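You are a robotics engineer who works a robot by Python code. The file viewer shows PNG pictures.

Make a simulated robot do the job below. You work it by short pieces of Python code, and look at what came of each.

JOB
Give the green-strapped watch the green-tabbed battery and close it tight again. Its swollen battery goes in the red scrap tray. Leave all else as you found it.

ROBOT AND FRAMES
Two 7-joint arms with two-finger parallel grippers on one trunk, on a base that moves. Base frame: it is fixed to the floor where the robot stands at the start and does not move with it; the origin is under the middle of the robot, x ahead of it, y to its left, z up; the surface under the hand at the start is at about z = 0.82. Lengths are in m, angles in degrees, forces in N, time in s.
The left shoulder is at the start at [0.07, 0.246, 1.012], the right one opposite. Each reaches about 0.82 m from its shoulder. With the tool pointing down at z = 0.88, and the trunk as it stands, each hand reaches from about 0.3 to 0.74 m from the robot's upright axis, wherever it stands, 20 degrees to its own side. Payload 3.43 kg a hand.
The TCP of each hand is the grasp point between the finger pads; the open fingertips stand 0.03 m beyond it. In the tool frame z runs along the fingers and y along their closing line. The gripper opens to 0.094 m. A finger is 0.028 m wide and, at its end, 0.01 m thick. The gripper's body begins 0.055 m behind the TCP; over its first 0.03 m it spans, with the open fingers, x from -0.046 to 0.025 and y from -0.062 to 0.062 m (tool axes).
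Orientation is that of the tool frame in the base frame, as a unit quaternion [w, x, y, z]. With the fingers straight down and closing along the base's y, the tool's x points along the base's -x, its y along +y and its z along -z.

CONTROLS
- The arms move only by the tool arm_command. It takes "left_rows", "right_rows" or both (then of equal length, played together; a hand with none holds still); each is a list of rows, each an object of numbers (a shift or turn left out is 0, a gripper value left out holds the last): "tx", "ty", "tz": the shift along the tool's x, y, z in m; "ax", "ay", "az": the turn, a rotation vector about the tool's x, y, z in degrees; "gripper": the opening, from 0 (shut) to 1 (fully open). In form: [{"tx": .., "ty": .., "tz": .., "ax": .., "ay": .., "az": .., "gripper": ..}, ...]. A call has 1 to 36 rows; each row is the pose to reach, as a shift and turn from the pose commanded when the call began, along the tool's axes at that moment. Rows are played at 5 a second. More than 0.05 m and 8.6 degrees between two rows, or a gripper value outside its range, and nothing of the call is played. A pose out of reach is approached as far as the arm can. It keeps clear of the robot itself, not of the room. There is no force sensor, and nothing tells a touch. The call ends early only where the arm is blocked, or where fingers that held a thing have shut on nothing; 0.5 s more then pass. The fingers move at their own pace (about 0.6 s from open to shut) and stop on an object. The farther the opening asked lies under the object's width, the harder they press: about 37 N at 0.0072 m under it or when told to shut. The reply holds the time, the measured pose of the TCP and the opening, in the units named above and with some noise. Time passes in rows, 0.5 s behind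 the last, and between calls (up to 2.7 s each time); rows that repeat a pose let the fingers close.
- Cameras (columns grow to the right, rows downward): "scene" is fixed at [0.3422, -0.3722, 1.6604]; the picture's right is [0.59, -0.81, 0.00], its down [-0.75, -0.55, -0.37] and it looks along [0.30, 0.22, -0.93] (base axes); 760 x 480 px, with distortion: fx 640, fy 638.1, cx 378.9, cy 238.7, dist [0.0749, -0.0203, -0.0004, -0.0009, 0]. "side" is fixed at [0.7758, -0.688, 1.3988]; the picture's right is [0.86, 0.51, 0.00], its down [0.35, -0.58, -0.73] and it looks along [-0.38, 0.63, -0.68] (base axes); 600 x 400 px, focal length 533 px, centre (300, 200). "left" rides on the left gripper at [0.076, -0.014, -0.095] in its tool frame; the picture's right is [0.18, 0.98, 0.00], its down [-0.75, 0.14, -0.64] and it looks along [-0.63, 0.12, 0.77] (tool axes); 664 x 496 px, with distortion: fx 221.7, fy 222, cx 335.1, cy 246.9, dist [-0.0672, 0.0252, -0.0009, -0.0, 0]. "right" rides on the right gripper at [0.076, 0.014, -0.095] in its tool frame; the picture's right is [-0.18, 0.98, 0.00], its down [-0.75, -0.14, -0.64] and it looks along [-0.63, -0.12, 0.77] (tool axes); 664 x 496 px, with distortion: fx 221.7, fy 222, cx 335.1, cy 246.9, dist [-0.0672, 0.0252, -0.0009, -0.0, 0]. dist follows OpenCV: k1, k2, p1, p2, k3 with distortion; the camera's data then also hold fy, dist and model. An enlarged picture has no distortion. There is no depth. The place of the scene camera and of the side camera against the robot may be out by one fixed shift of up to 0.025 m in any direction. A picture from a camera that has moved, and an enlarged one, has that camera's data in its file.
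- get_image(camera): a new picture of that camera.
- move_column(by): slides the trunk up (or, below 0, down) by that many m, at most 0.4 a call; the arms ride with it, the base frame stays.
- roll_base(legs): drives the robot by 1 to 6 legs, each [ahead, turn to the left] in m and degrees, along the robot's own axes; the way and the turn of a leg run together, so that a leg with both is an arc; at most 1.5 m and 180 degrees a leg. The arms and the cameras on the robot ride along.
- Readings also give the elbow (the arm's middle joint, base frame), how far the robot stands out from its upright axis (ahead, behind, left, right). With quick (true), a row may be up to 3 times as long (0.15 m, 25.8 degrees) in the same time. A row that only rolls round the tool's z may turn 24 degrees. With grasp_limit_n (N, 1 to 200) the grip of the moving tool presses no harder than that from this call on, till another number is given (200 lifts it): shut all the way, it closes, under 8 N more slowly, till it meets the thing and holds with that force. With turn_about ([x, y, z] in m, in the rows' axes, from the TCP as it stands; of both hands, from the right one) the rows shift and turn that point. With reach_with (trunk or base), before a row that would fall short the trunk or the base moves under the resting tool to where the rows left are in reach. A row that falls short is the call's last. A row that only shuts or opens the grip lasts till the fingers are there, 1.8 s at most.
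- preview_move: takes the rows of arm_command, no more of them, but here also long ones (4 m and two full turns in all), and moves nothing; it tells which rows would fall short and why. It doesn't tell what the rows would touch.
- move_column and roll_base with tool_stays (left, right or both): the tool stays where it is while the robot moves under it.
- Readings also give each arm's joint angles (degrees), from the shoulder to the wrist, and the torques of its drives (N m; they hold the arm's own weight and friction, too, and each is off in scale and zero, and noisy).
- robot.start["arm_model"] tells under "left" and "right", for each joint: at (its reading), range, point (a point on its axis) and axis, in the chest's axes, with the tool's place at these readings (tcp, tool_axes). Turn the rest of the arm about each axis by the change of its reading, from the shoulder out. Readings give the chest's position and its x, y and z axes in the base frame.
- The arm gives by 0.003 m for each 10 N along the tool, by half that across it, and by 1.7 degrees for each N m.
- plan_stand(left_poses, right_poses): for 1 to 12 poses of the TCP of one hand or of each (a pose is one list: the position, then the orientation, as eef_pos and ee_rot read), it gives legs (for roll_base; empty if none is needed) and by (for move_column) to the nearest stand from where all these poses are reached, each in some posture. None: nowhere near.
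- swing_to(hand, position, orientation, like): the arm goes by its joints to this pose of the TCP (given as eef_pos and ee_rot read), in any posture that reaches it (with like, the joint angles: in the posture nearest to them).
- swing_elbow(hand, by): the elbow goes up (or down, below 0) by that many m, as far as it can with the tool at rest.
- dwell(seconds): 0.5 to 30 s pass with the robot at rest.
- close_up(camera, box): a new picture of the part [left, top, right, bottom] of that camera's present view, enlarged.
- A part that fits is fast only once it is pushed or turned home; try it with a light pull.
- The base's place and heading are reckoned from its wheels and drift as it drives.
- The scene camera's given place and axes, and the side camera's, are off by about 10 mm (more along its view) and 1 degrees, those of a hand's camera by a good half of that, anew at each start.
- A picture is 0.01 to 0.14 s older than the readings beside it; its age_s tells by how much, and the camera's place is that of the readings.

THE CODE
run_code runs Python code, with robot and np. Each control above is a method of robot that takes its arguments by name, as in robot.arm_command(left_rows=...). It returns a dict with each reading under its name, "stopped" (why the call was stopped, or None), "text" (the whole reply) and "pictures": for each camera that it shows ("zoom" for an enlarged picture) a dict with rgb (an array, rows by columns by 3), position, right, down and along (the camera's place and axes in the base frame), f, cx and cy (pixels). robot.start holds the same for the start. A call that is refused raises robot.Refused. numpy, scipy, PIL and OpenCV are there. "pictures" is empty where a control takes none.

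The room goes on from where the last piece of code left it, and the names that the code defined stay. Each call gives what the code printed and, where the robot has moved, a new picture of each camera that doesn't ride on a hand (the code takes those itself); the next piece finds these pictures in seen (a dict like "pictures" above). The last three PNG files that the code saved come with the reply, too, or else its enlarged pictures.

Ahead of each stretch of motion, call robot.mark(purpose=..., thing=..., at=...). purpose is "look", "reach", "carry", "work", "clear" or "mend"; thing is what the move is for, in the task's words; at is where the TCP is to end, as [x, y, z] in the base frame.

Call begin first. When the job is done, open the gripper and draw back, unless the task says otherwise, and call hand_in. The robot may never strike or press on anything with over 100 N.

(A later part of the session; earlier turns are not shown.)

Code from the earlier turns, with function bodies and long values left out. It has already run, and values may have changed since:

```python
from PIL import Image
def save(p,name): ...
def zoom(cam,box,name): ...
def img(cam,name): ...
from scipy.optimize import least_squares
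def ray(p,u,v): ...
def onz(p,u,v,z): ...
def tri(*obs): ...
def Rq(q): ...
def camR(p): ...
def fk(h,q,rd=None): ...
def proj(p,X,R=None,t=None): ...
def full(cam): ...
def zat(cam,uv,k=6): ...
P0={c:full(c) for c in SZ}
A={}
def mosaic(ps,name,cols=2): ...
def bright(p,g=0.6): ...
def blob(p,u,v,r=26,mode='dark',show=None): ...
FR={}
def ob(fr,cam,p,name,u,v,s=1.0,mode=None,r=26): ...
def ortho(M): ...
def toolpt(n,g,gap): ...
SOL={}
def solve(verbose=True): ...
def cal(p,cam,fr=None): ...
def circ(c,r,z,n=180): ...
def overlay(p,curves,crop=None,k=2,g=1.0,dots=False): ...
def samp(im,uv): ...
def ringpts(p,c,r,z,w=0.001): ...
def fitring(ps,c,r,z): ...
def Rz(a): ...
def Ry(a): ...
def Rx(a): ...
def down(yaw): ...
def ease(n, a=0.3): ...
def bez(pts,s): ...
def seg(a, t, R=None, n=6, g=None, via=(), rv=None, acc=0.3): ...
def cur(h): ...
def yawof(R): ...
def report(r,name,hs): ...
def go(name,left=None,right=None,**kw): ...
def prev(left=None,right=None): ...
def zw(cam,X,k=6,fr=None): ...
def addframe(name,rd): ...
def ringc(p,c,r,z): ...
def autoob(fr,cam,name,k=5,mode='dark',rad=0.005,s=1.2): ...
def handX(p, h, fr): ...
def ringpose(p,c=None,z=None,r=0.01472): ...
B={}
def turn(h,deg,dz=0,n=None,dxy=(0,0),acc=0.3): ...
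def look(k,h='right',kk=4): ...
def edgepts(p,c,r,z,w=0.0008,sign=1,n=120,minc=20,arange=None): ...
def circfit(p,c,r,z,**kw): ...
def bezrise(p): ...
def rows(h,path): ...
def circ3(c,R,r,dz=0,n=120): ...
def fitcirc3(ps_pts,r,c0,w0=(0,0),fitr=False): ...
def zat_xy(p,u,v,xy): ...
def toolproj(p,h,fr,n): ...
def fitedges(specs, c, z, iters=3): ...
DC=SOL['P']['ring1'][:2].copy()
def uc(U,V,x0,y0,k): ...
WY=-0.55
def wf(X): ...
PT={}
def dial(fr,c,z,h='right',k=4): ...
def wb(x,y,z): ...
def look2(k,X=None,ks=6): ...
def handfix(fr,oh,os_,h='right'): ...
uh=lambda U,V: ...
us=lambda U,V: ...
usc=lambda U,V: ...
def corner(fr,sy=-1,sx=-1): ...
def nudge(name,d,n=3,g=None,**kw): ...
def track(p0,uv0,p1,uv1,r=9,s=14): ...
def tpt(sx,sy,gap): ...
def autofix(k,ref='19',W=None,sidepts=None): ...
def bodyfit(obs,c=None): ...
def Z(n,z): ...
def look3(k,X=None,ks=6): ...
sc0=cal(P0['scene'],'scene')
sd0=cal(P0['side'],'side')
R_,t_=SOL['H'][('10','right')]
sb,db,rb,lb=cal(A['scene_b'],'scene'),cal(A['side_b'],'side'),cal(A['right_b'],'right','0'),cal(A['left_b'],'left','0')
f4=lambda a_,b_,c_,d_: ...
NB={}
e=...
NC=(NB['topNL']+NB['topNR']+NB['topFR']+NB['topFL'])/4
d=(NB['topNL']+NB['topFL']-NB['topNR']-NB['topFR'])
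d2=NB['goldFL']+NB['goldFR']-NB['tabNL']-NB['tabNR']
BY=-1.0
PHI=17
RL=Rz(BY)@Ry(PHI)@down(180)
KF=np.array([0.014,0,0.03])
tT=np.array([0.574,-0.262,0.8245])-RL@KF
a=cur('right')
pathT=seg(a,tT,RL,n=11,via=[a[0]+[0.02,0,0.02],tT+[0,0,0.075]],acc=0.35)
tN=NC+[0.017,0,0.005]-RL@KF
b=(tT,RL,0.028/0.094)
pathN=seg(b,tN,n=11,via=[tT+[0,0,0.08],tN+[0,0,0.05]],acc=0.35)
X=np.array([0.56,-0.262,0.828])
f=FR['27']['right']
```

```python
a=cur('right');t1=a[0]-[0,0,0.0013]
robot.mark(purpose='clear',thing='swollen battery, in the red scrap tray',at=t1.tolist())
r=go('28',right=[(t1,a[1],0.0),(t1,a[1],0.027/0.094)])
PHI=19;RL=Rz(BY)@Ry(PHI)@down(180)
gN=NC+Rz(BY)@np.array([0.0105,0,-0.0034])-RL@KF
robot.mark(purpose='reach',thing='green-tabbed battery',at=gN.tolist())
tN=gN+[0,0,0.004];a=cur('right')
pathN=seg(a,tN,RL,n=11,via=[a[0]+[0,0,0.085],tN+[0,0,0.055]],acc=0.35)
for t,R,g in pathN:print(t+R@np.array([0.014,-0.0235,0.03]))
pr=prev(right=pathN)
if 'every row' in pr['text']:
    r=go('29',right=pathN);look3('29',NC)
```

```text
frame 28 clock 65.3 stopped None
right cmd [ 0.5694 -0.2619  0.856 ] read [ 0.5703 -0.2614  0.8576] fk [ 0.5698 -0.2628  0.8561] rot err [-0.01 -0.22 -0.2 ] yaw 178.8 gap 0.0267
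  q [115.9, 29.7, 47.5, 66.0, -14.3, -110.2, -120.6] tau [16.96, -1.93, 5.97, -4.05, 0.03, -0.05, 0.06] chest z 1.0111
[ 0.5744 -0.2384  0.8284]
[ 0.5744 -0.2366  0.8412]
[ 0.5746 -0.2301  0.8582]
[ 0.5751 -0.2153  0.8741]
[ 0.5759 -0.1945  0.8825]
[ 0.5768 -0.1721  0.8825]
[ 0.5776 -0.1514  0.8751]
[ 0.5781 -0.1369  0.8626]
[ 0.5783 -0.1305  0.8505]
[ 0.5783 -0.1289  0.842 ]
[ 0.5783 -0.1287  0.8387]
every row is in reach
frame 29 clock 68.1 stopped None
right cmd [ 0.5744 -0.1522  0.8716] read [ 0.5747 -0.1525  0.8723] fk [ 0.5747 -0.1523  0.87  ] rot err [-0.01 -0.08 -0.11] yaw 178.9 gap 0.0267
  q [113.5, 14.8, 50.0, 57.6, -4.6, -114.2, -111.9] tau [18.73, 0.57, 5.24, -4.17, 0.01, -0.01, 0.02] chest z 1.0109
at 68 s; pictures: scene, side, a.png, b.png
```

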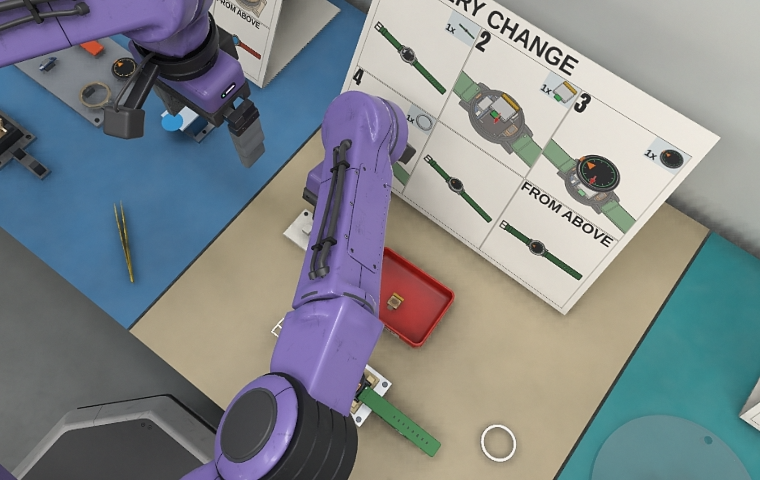

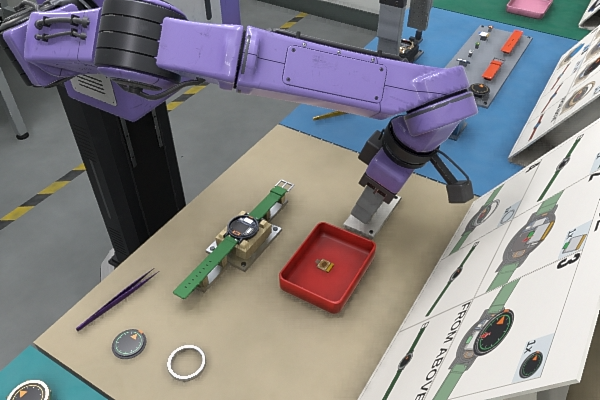

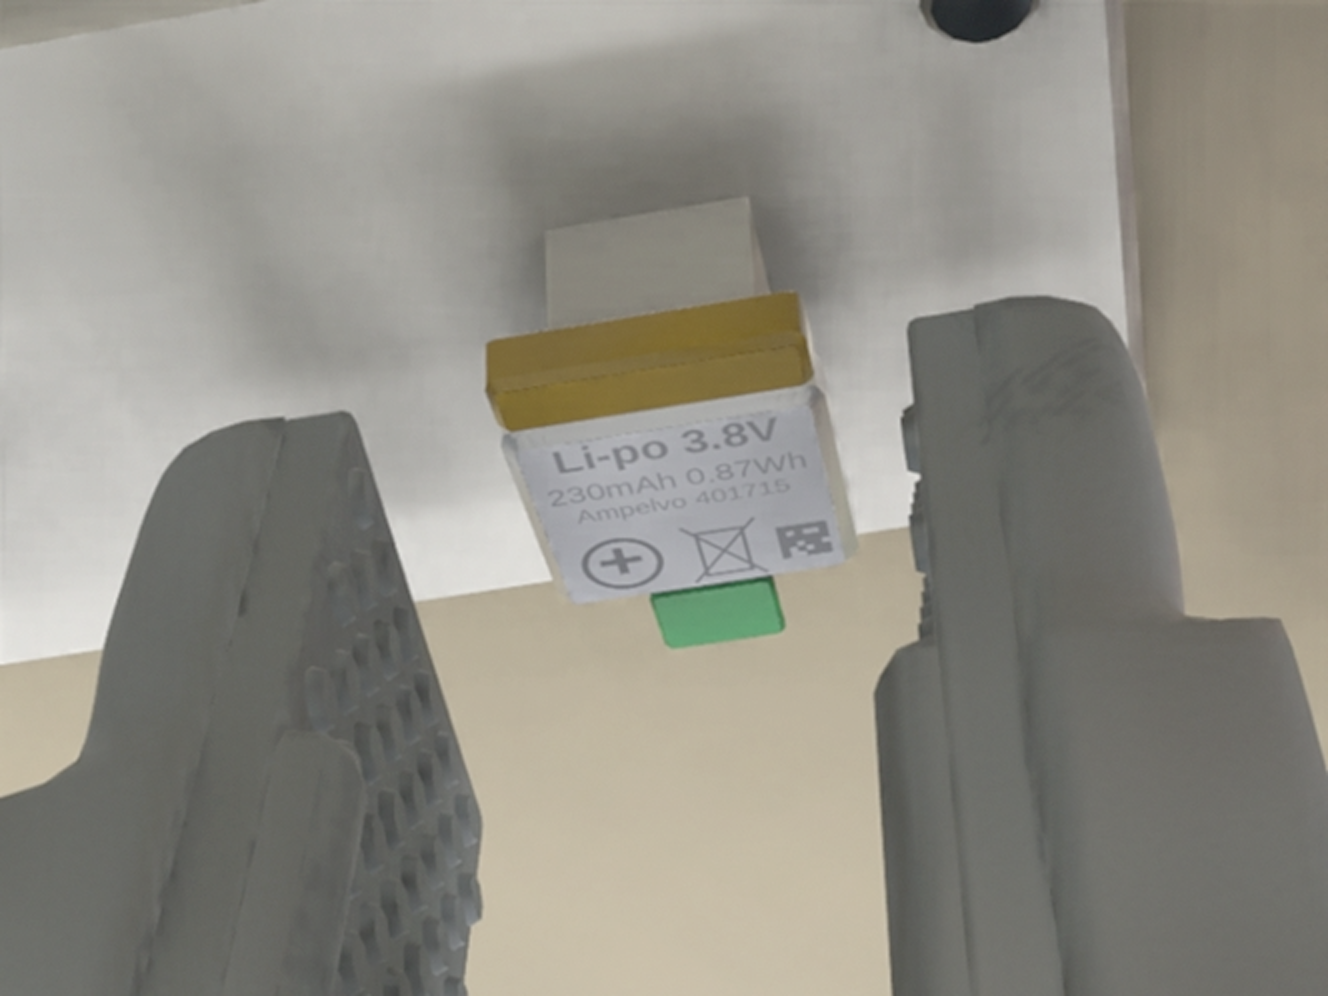

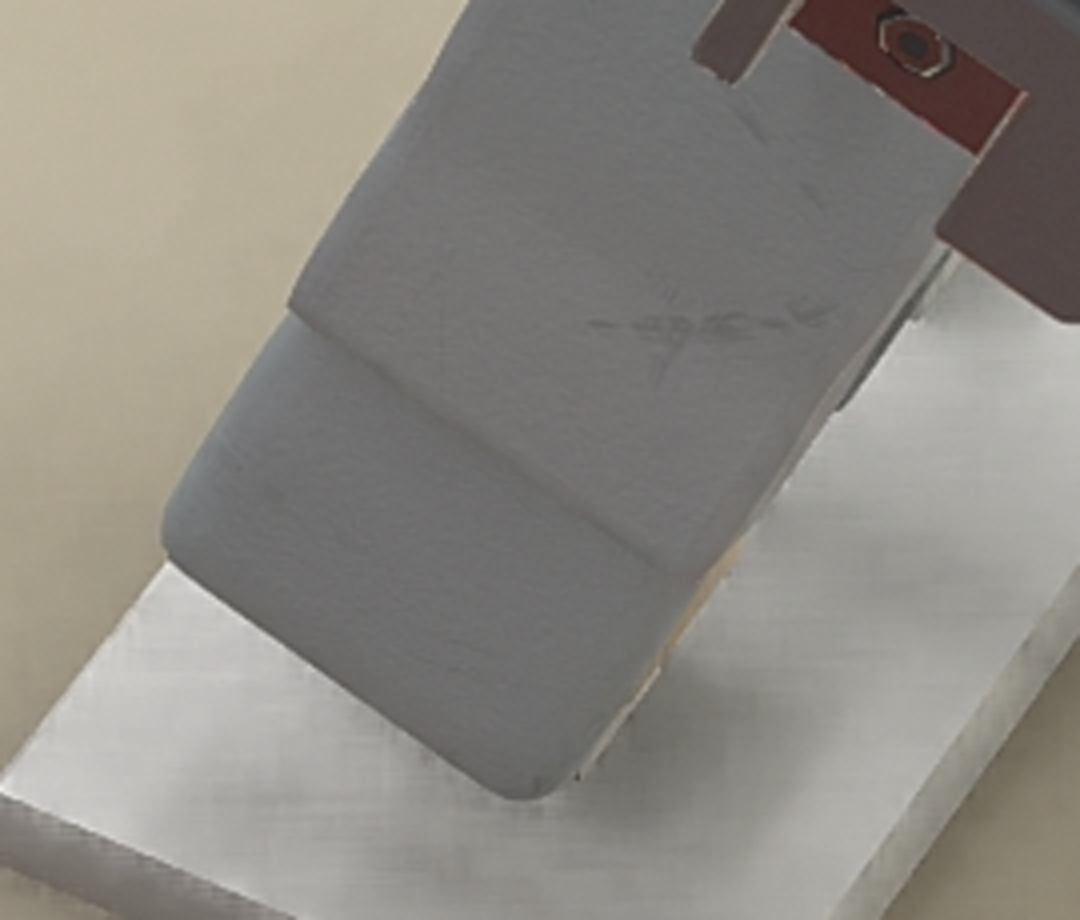

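```python
k='29'
def zl(X,kk=6):
    uv=proj(cal(P0['left'],'left','0'),np.array(X))[0];return cal(zat('left',uv,kk),'left','0')
B[k+'l']=zl(NC+[0,0.01,0.005]);Image.fromarray(overlay(B[k+'l'],[SOL['P']['BL'][None],SOL['P']['ped'][None],SOL['P']['tab0'][None]],None,2,g=0.7)).save('a.png')
def screwob(k,name,rad=0.0045,kk=6):
    X=SOL['P'][name];p=zw('right',X,kk,k);uv=proj(p,X)[0];rr=rad*p['f']/((X-p['position'])@p['along'])
    u,v=blob(p,*uv,rr*1.3);u,v=blob(p,u,v,rr);print(name,np.round([u-uv[0],v-uv[1]],1));return (p,np.array([u,v]),X)
oh=[screwob(k,'BL'),screwob(k,'BR'),(B[k],uh(623,562),NB['plus']),(B[k],uh(724,550),NB['bin']),(B[k],uh(669,649),NB['tabNL']),(B[k],uh(786,631),NB['tabNR'])]
R,t=handfix(k,oh,[])
nbf=lambda X:(Rz(-BY)@(X-NC)*1e3).round(2)
print(nbf(t+R@KF))
mosaic([oh[0][0],oh[1][0]],'b.png')
```

```text
BL [13.6 -1.4]
BR [10.5  2.2]
handfix [ 0.12 -0.06  0.03] [0.57 0.97 0.1 ] res [-0.6  1.1  0.6  0.1 -0.1  0.4  0.6  0.1 -0.9 -0.9 -0.2 -1. ]
[11.42  0.89 -0.39]
at 68 s; pictures: a.png, b.png
```

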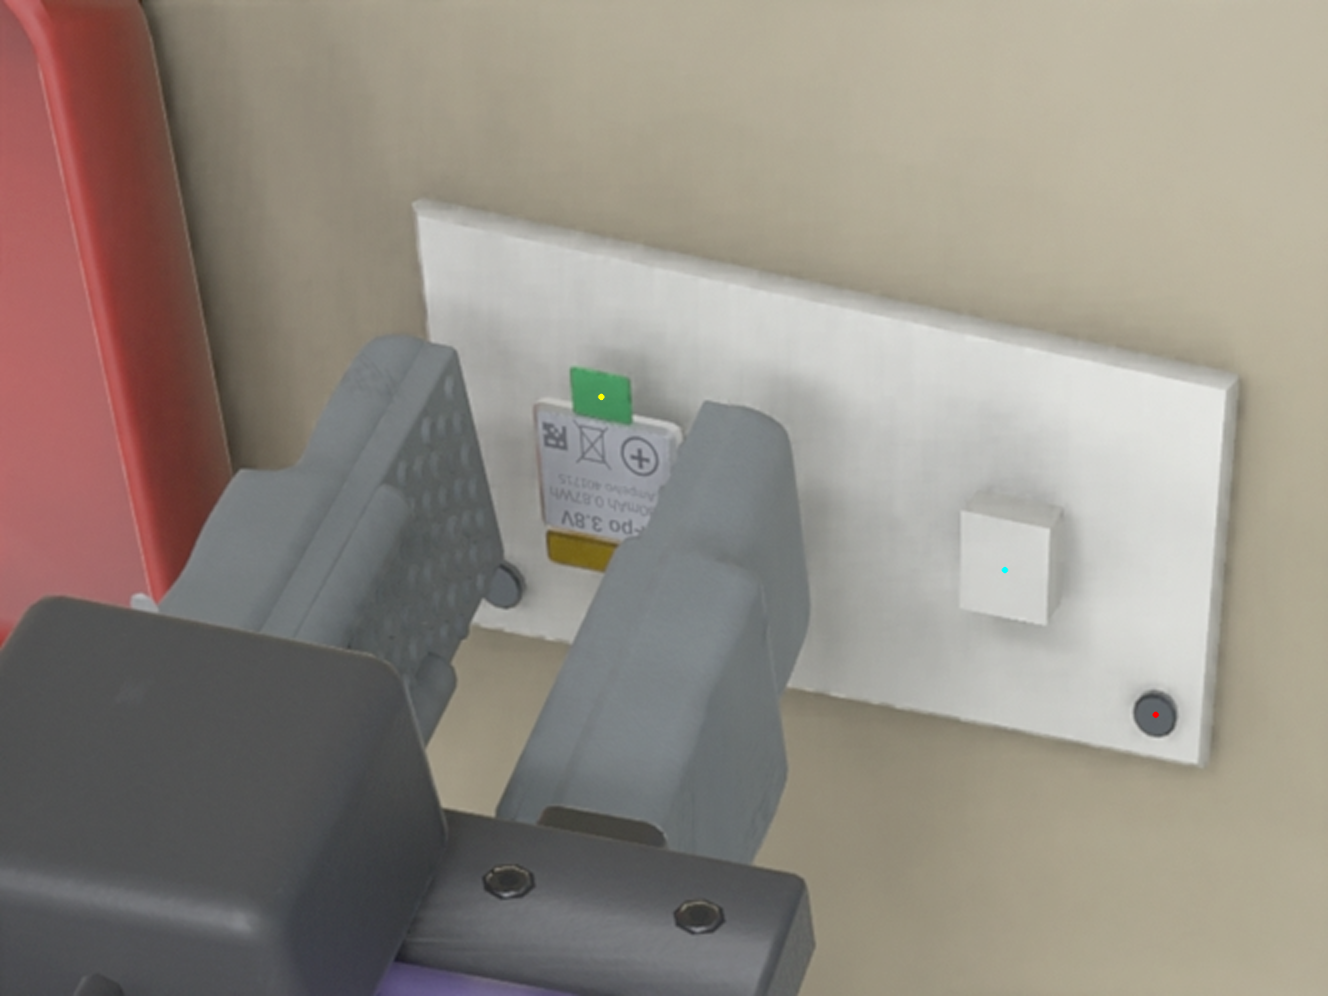

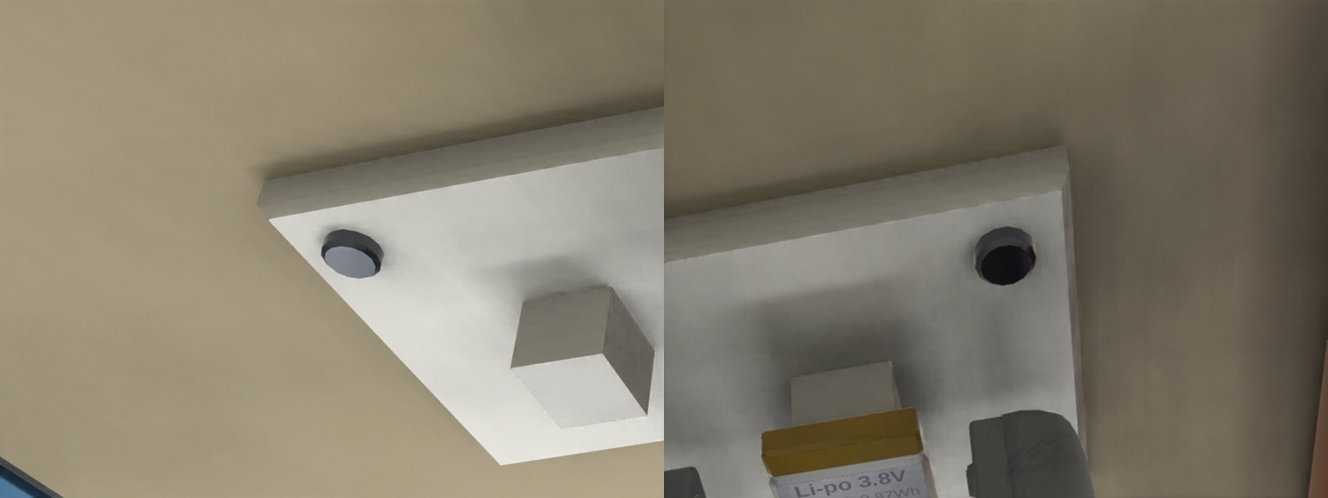

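```python
osl=[(B[k+'l'],uh(456,347),('tip',-1,1)),(B[k+'l'],uh(704,400),('tip',-1,-1)),(B[k+'l'],uh(505,555),('tip',1,1)),(B[k+'l'],uh(508,881),('s1',-1,-1)),(B[k+'l'],uh(699,916),('s2',-1,-1))]
R,t=handfix(k,oh,osl);c=nbf(t+R@KF);print(c)
d=np.array([10.8,0,-3.5])-c;print(d)
r=nudge('30',d,3,g=0.022/0.094)
k='30';look3(k,NC);B[k+'l']=zl(NC+[0,0.01,0.005]);Image.fromarray(overlay(B[k+'l'],[],None,2,g=0.7)).save('b.png')
def retrack(k,ref,oh_ref,os_ref,suffix):
    oh2=[];os2=[]
    for p,uv,X in oh_ref:
        if p is B[ref]:
            uv2,c=track(p,uv,B[k],proj(B[k],X)[0],12,20)
            if c>0.75:oh2.append((B[k],uv2,X))
    for p,uv,n in os_ref:
        uv2,c=track(p,uv,B[k+suffix],toolproj(B[k+suffix],'right',k,n),9,10)
        if c>0.8:os2.append((B[k+suffix],uv2,n))
    return oh2,os2
oh2,os2=retrack(k,'29',oh,osl,'l');oh2+=[screwob(k,'BL'),screwob(k,'BR')]
R,t=handfix(k,oh2,os2);print(len(oh2),len(os2),nbf(t+R@KF))
```

```text
handfix [ 0.05 -0.04  0.09] [0.84 1.01 0.3 ] res [ 0.2  1.4  0.6  0.6  0.1  0.4  0.7  0.1 -0.8 -1.  -0.1 -1.1 -0.5 -0.   0.5 -0.4 -0.8 -0.8 -0.  -0.  -0.3  0. ]
[11.67  0.89 -0.19]
[-0.87 -0.89 -3.31]
frame 30 clock 69.1 stopped None
right cmd [ 0.5735 -0.153   0.8683] read [ 0.5743 -0.1531  0.8692] fk [ 0.5733 -0.1529  0.8683] rot err [ 0.02 -0.11 -0.  ] yaw 179.0 gap 0.0226
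  q [113.6, 15.2, 50.0, 58.4, -5.1, -113.6, -112.1] tau [18.69, 0.78, 5.13, -4.24, -0.03, -0.03, 0.0] chest z 1.0109
BL [ 6.  -0.6]
BR [2.3 2.2]
handfix [ 0.09  0.32 -0.25] [ 0.22  0.22 -0.26] res [-0.5  0.2  0.3 -0.2 -1.1 -1.2 -0.2 -1.5 -2.   2.4  0.2 -0.6  0.1 -4.   0.6 -3.7  3.7 12.2 -0.4 -1.  -0.7 -0.5]
6 5 [ 9.75 -0.56 -2.81]
at 69 s; pictures: scene, side, a.png, b.png
```

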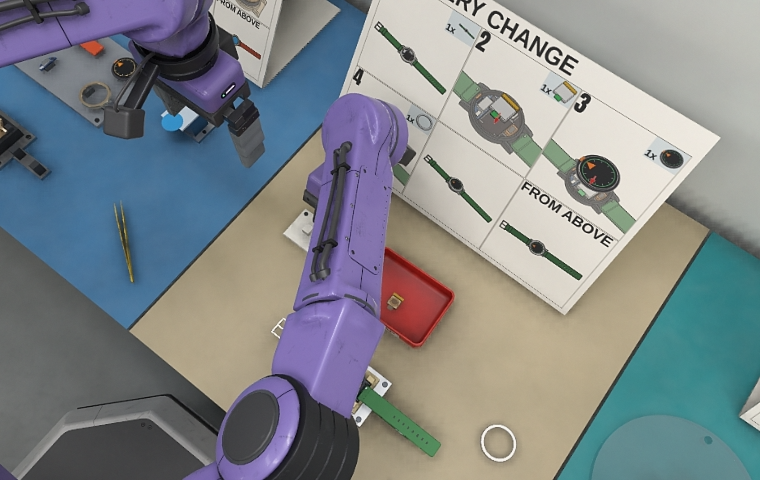

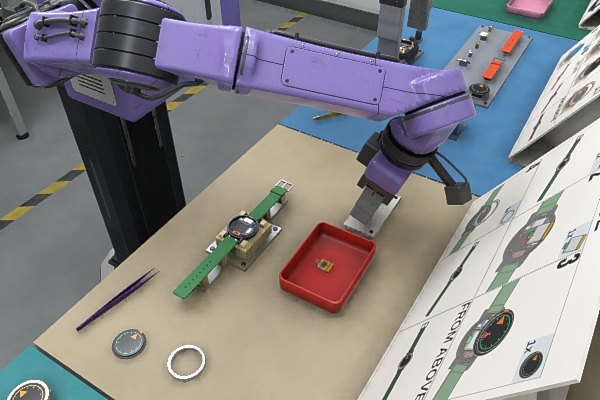

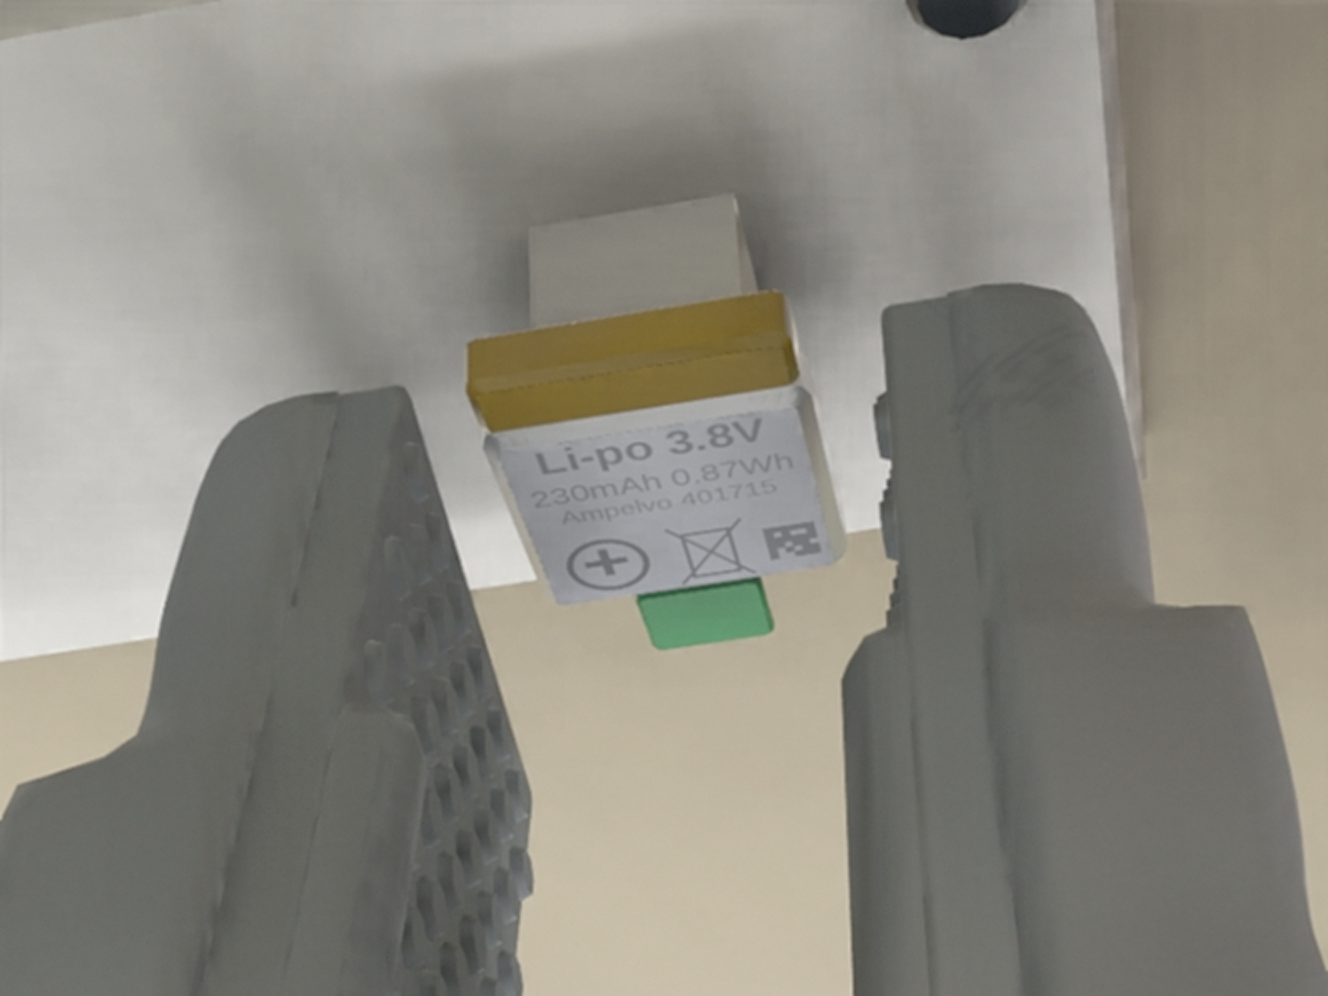

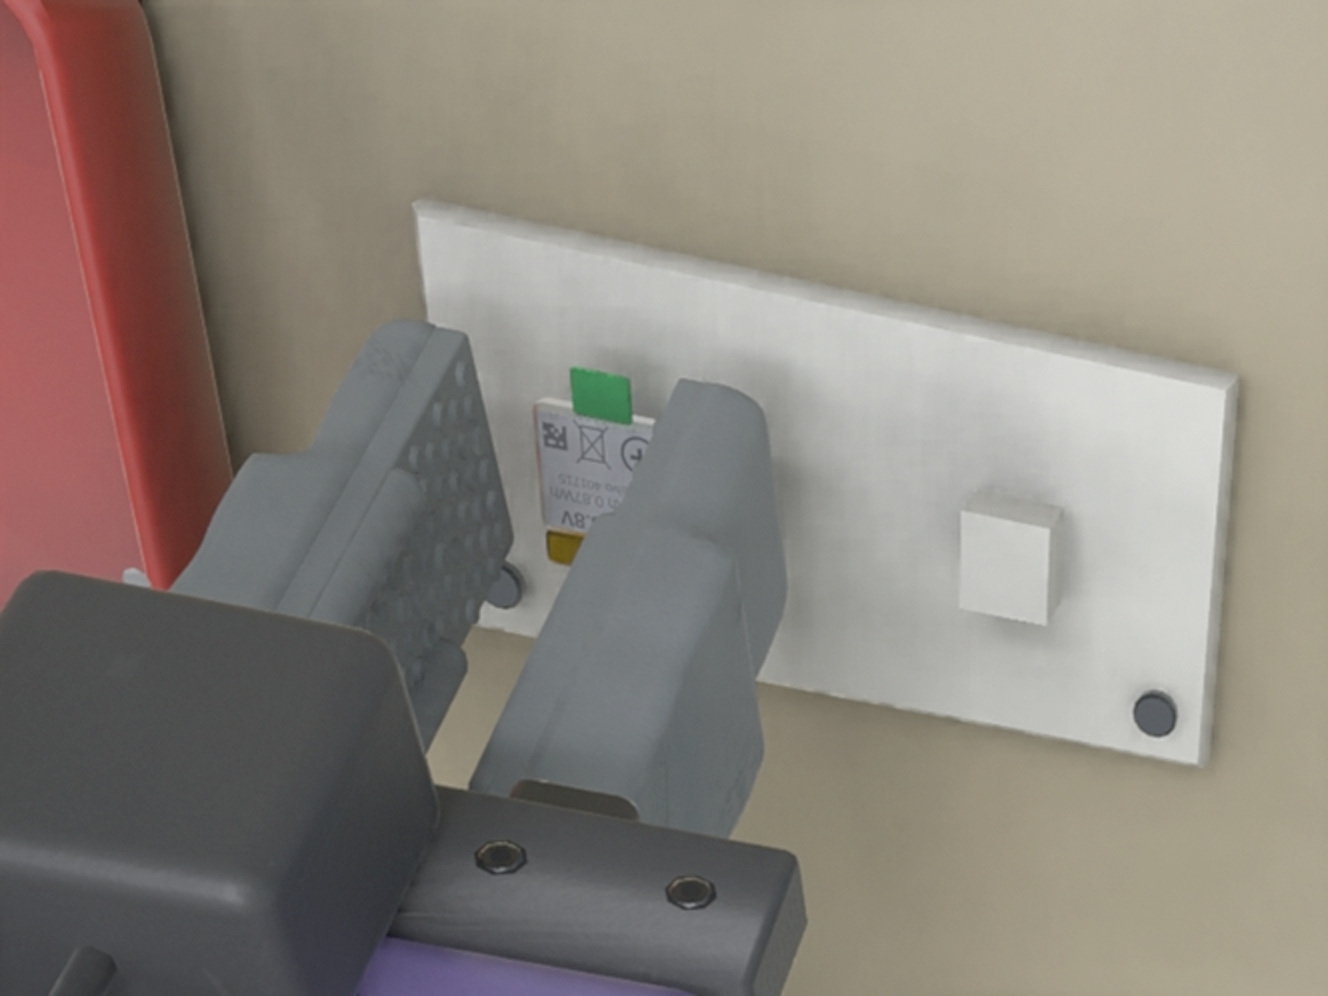

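```python
osl=[(B[k+'l'],uh(467,334),('tip',-1,1)),(B[k+'l'],uh(679,379),('tip',-1,-1)),(B[k+'l'],uh(515,540),('tip',1,1)),(B[k+'l'],uh(500,857),('s1',-1,-1)),(B[k+'l'],uh(690,892),('s2',-1,-1))]
R,t=handfix(k,oh2,osl);c=nbf(t+R@KF);print(c)
PIV=NC+Rz(BY)@np.array([-0.0075,0,-0.0039])
print('pivot in tool',R.T@(PIV-t)*1e3,'body far top',R.T@(NC+[0.0075,0,0]-t)*1e3)
B[k]=cal(B[k],'right',k)
# battery thickness from the gold end's lower edge
print(nbf(zat_xy(B[k],*uh(469,341),(NC+Rz(BY)@np.array([0.0113,0.0079,0]))[:2])),nbf(zat_xy(B[k],*uh(782,291),(NC+Rz(BY)@np.array([0.0113,-0.0079,0]))[:2])))
# the empty bay from the side camera
B['30w']=zw('side',wb(0,-1.5,50),6);Image.fromarray(overlay(B['30w'],[],(185,110,415,300),6,g=0.6)).save('a.png')
```

```text
handfix [-0.01 -0.02  0.07] [0.72 0.29 0.28] res [ 0.1  0.3  0.8  0.  -0.8 -1.  -0.1 -1.1  0.7  1.5  1.   0.8 -0.7 -0.7  0.2 -1.  -0.7  0.1 -0.3  0.  -0.2 -0. ]
[10.44 -0.51 -2.25]
pivot in tool [-2.4417 -0.5301 37.3629] body far top [10.4896 -0.6434 28.8211]
[11.35  8.08 -3.24] [11.3  -7.86 -3.22]
at 69 s; pictures: a.png
```

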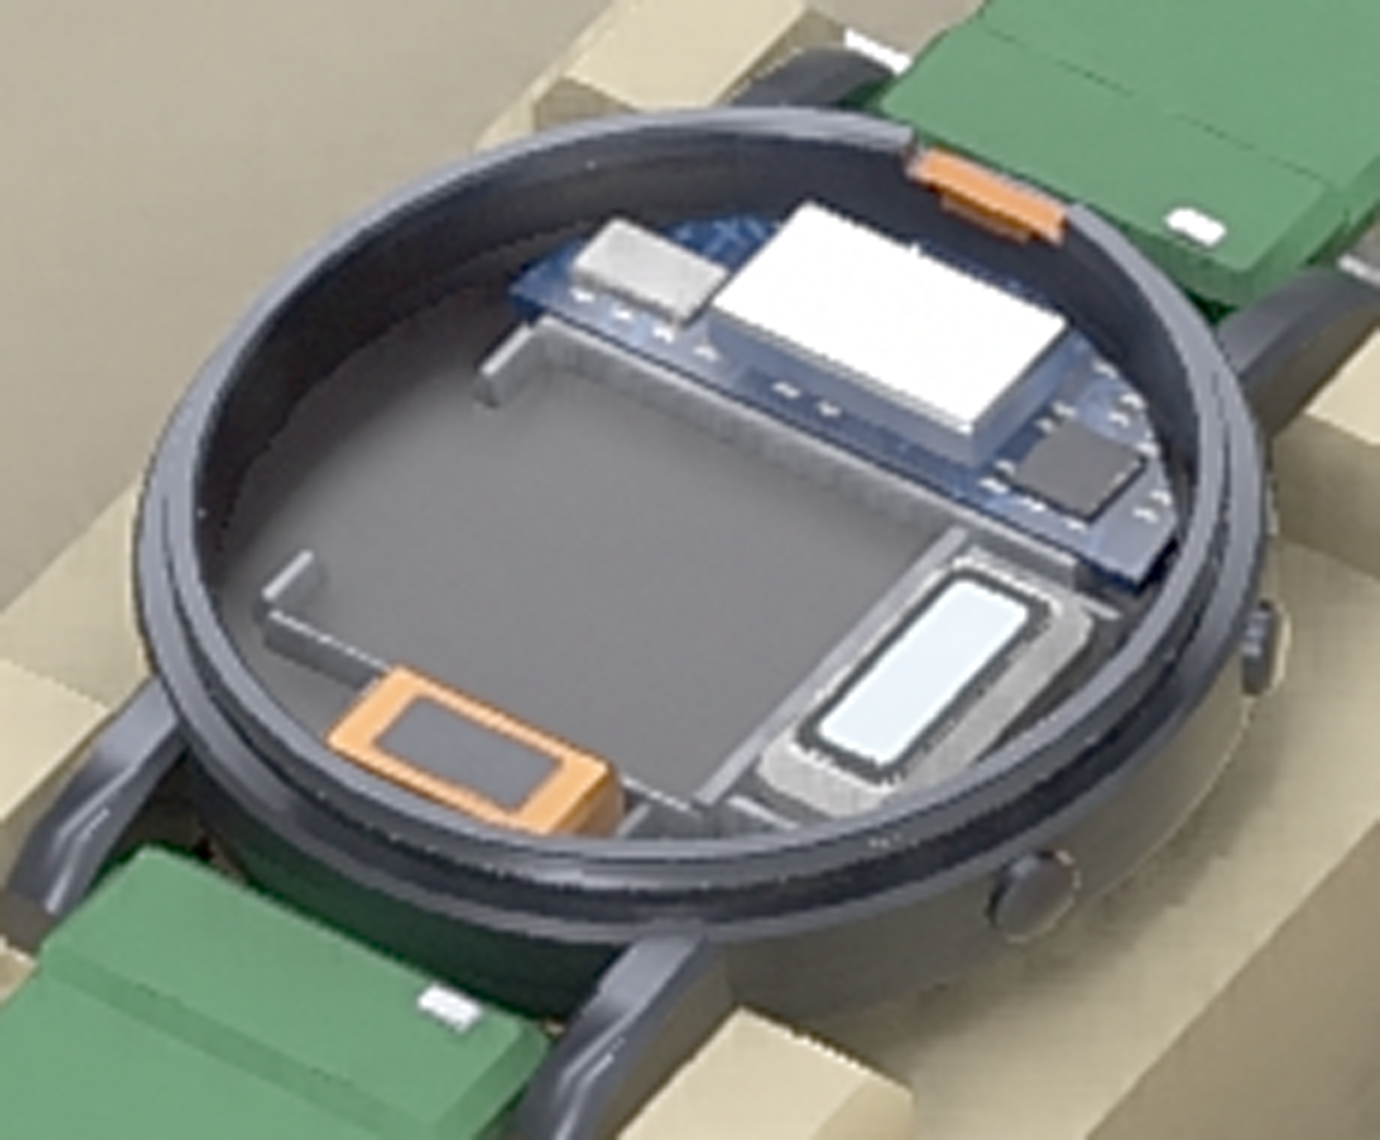

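```python
a=cur('right');t1=a[0]+np.array([0.1,0.3,-0.8])*1e-3
r=go('31',right=[(t1,a[1],a[2]),(t1,a[1],0.0),(t1,a[1],0.0)],grasp_limit_n=7)
k='31';look3(k,NC);B[k+'l']=zl(NC+[0,0.01,0.005]);Image.fromarray(overlay(B[k+'l'],[],None,2,g=0.7)).save('b.png')
```

```text
frame 31 clock 70.1 stopped None
right cmd [ 0.5736 -0.1527  0.8675] read [ 0.5747 -0.1542  0.867 ] fk [ 0.5734 -0.1538  0.8664] rot err [-0.01 -0.06  0.02] yaw 179.0 gap 0.0164
  q [113.4, 15.2, 49.9, 58.3, -5.2, -113.5, -112.3] tau [18.14, -0.15, 5.31, -4.45, 0.03, -0.1, 0.04] chest z 1.0109
at 70 s; pictures: scene, side, a.png, b.png
```

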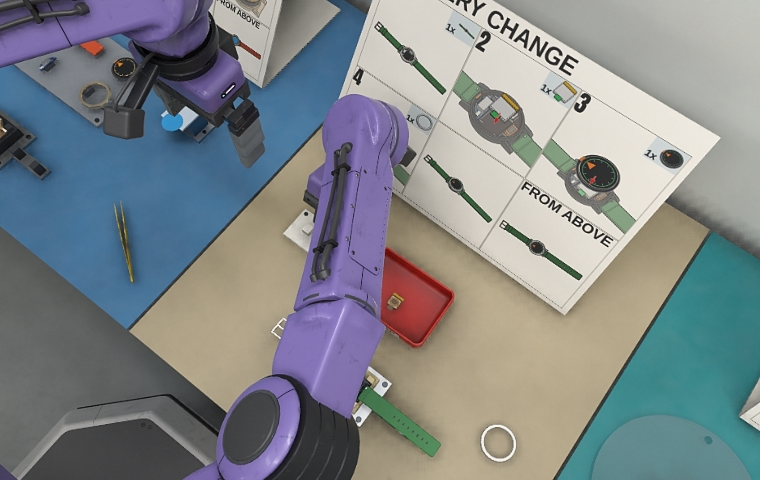

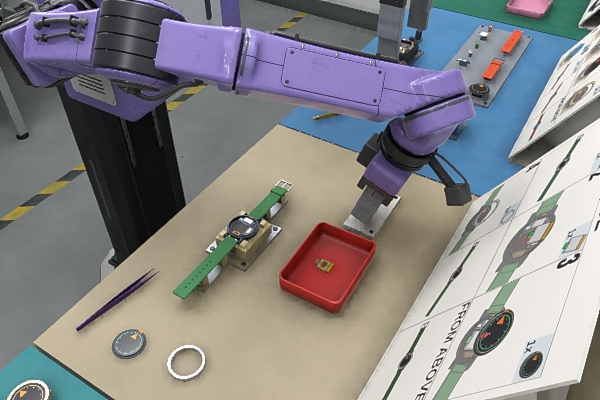

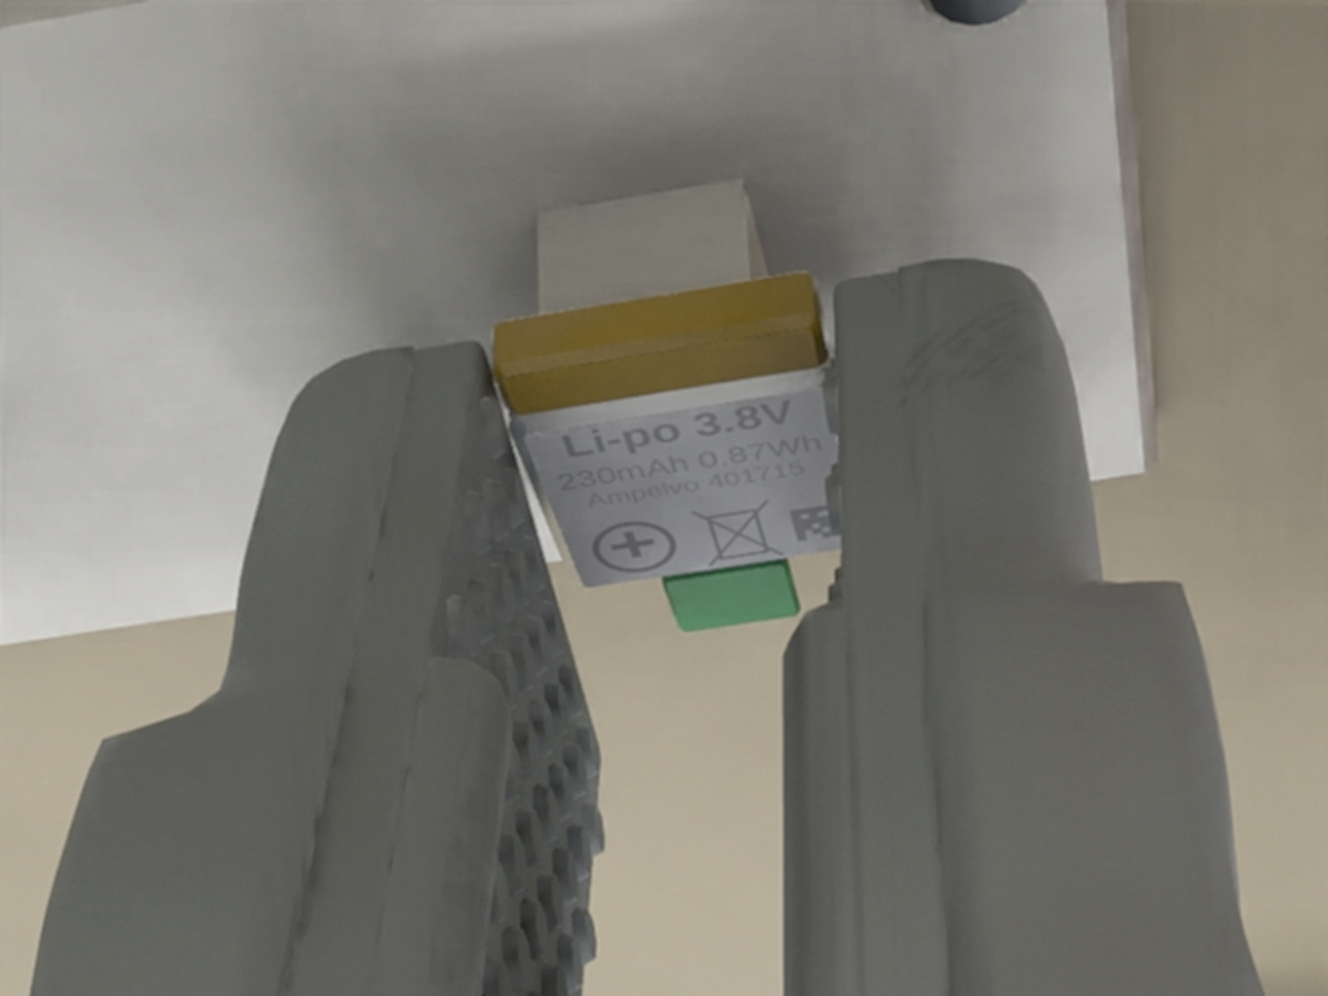

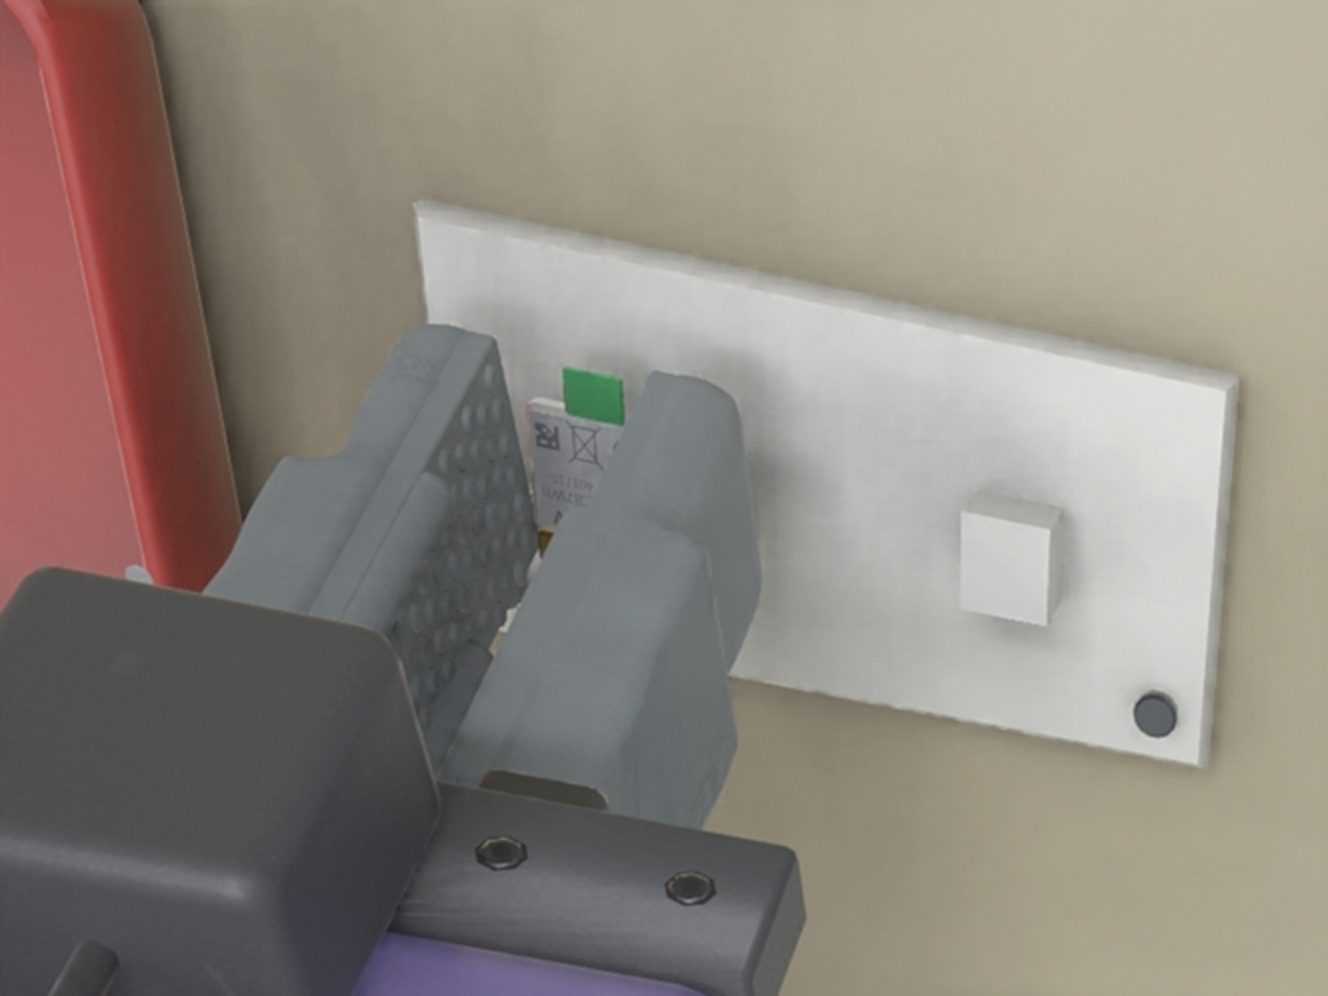

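```python
k='31'
osl=[(B[k+'l'],uh(493,337),('tip',-1,1)),(B[k+'l'],uh(652,371),('tip',-1,-1)),(B[k+'l'],uh(500,852),('s1',-1,-1)),(B[k+'l'],uh(690,887),('s2',-1,-1))]
R,t=handfix(k,[screwob(k,'BL'),screwob(k,'BR')],osl);B[k]=cal(B[k],'right',k)
# refine the label points in the hand camera's own terms
for n,uv in {'plus':(607,563),'bin':(710,551),'tabNL':(656,651),'tabNR':(775,632)}.items():
    NB[n+'h']=onz(B['30'],*uh(*uv),NB[n][2]);print(n,nbf(NB[n+'h']),nbf(NB[n]))
T=bodyfit([(B[k],uh(634,545),NB['plush']),(B[k],uh(737,533),NB['binh']),(B[k],uh(682,632),NB['tabNLh']),(B[k],uh(801,614),NB['tabNRh']),(B[k],uh(496,324),NC+Rz(BY)@np.array([11.35,8.08,-3.24])*1e-3),(B[k],uh(809,272),NC+Rz(BY)@np.array([11.3,-7.86,-3.22])*1e-3),
 (B[k+'l'],uh(584,444),NB['bin']),(B[k+'l'],uh(563,367),NB['tabNR']),(B[k+'l'],uh(622,378),NB['tabNL'])],c=NC)
BT={n:R.T@(T(X)-t) for n,X in NB.items()};BT['piv']=R.T@(T(PIV)-t);print(BT['piv']*1e3)
def planarfit(obs):
    c=np.r_[DC,0]
    def f(x):return np.concatenate([proj(p,c+[x[0],x[1],0]+Rz(x[2])@(X-c))[0]-uv for p,uv,X in obs])
    s=least_squares(f,[0,0,0],x_scale=[1e-3,1e-3,1]);print('watch shift',(s.x[:2]*1e3).round(2),'turn',s.x[2].round(2),'res',np.abs(s.fun).max().round(1));return s.x
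obs=[]
for X in [PT[n] for n in('shield1','shield2','shield4','motor NR','motor in NL','spk FL','spk NR','notch1','notch2','chip1')]+[wb(5.5,-25,48.5),wb(5.5,25,48.5)]:
    uv,c=track(B['16s'],proj(B['16s'],X)[0],B['30w'],proj(B['30w'],X+[0,-0.0012,0])[0],6,6)
    if c>0.8:obs.append((B['30w'],uv,X))
WS=planarfit(obs);print(len(obs))
def wb2(x,y,z): return np.array([DC[0]+WS[0],DC[1]+WS[1],0.8])+Rz(WY+WS[2])@np.array([x,y,z])*1e-3
def wf2(X): return (Rz(-WY-WS[2])@(np.array(X)-[DC[0]+WS[0],DC[1]+WS[1],0.8])*1e3).round(2)
u6=lambda U,V:uc(U,V,185,110,6)
X=onz(B['30w'],*u6(487,376),0.8488);print('stub L end top',wf2(X),'bottom',wf2(zat_xy(B['30w'],*u6(491,408),X[:2])))
robot.mark(purpose='carry',thing='green-tabbed battery, into the watch',at=wb2(-9,-2.3,83.6).tolist())
r=nudge('32',[0,0,8],4);look3('32',NC+[0,0,0.008])
```

```text
BL [12.2 -6.9]
BR [ 7.  -4.1]
handfix [-0.01 -0.06  0.06] [0.59 0.78 1.1 ] res [ 0.1  1.   0.5 -0.2  0.  -0.4 -0.2 -1.  -0.1  0.3 -0.4  0.2]
plus [-3.63  4.42  0.27] [-3.78  4.34  0.27]
bin [-4.04 -1.19  0.19] [-4.11 -1.34  0.19]
tabNL [-12.88   3.6   -0.14] [-12.49   3.63  -0.14]
tabNR [-12.76  -3.33  -0.16] [-12.47  -3.34  -0.16]
body rot [ 0.3 -0.1 -0.1] shift [ 0.08 -1.    0.13] res 0.6
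[-2.8207  0.0034 36.1621]
watch shift [ 0.1  -1.01] turn -0.48 res 0.3
12
stub L end top [-13.13   3.54  48.8 ] bottom [-13.12   3.55  47.02]
frame 32 clock 71.4 stopped None
right cmd [ 0.5736 -0.1527  0.8755] read [ 0.5738 -0.1534  0.8775] fk [ 0.5741 -0.1544  0.8746] rot err [-0.04 -0.09 -0.11] yaw 178.9 gap 0.0164
  q [114.1, 15.1, 49.9, 57.9, -4.2, -114.7, -111.7] tau [19.02, -0.24, 5.34, -4.73, 0.17, -0.18, 0.07] chest z 1.0109
at 71 s; pictures: scene, side, a.png, b.png
```

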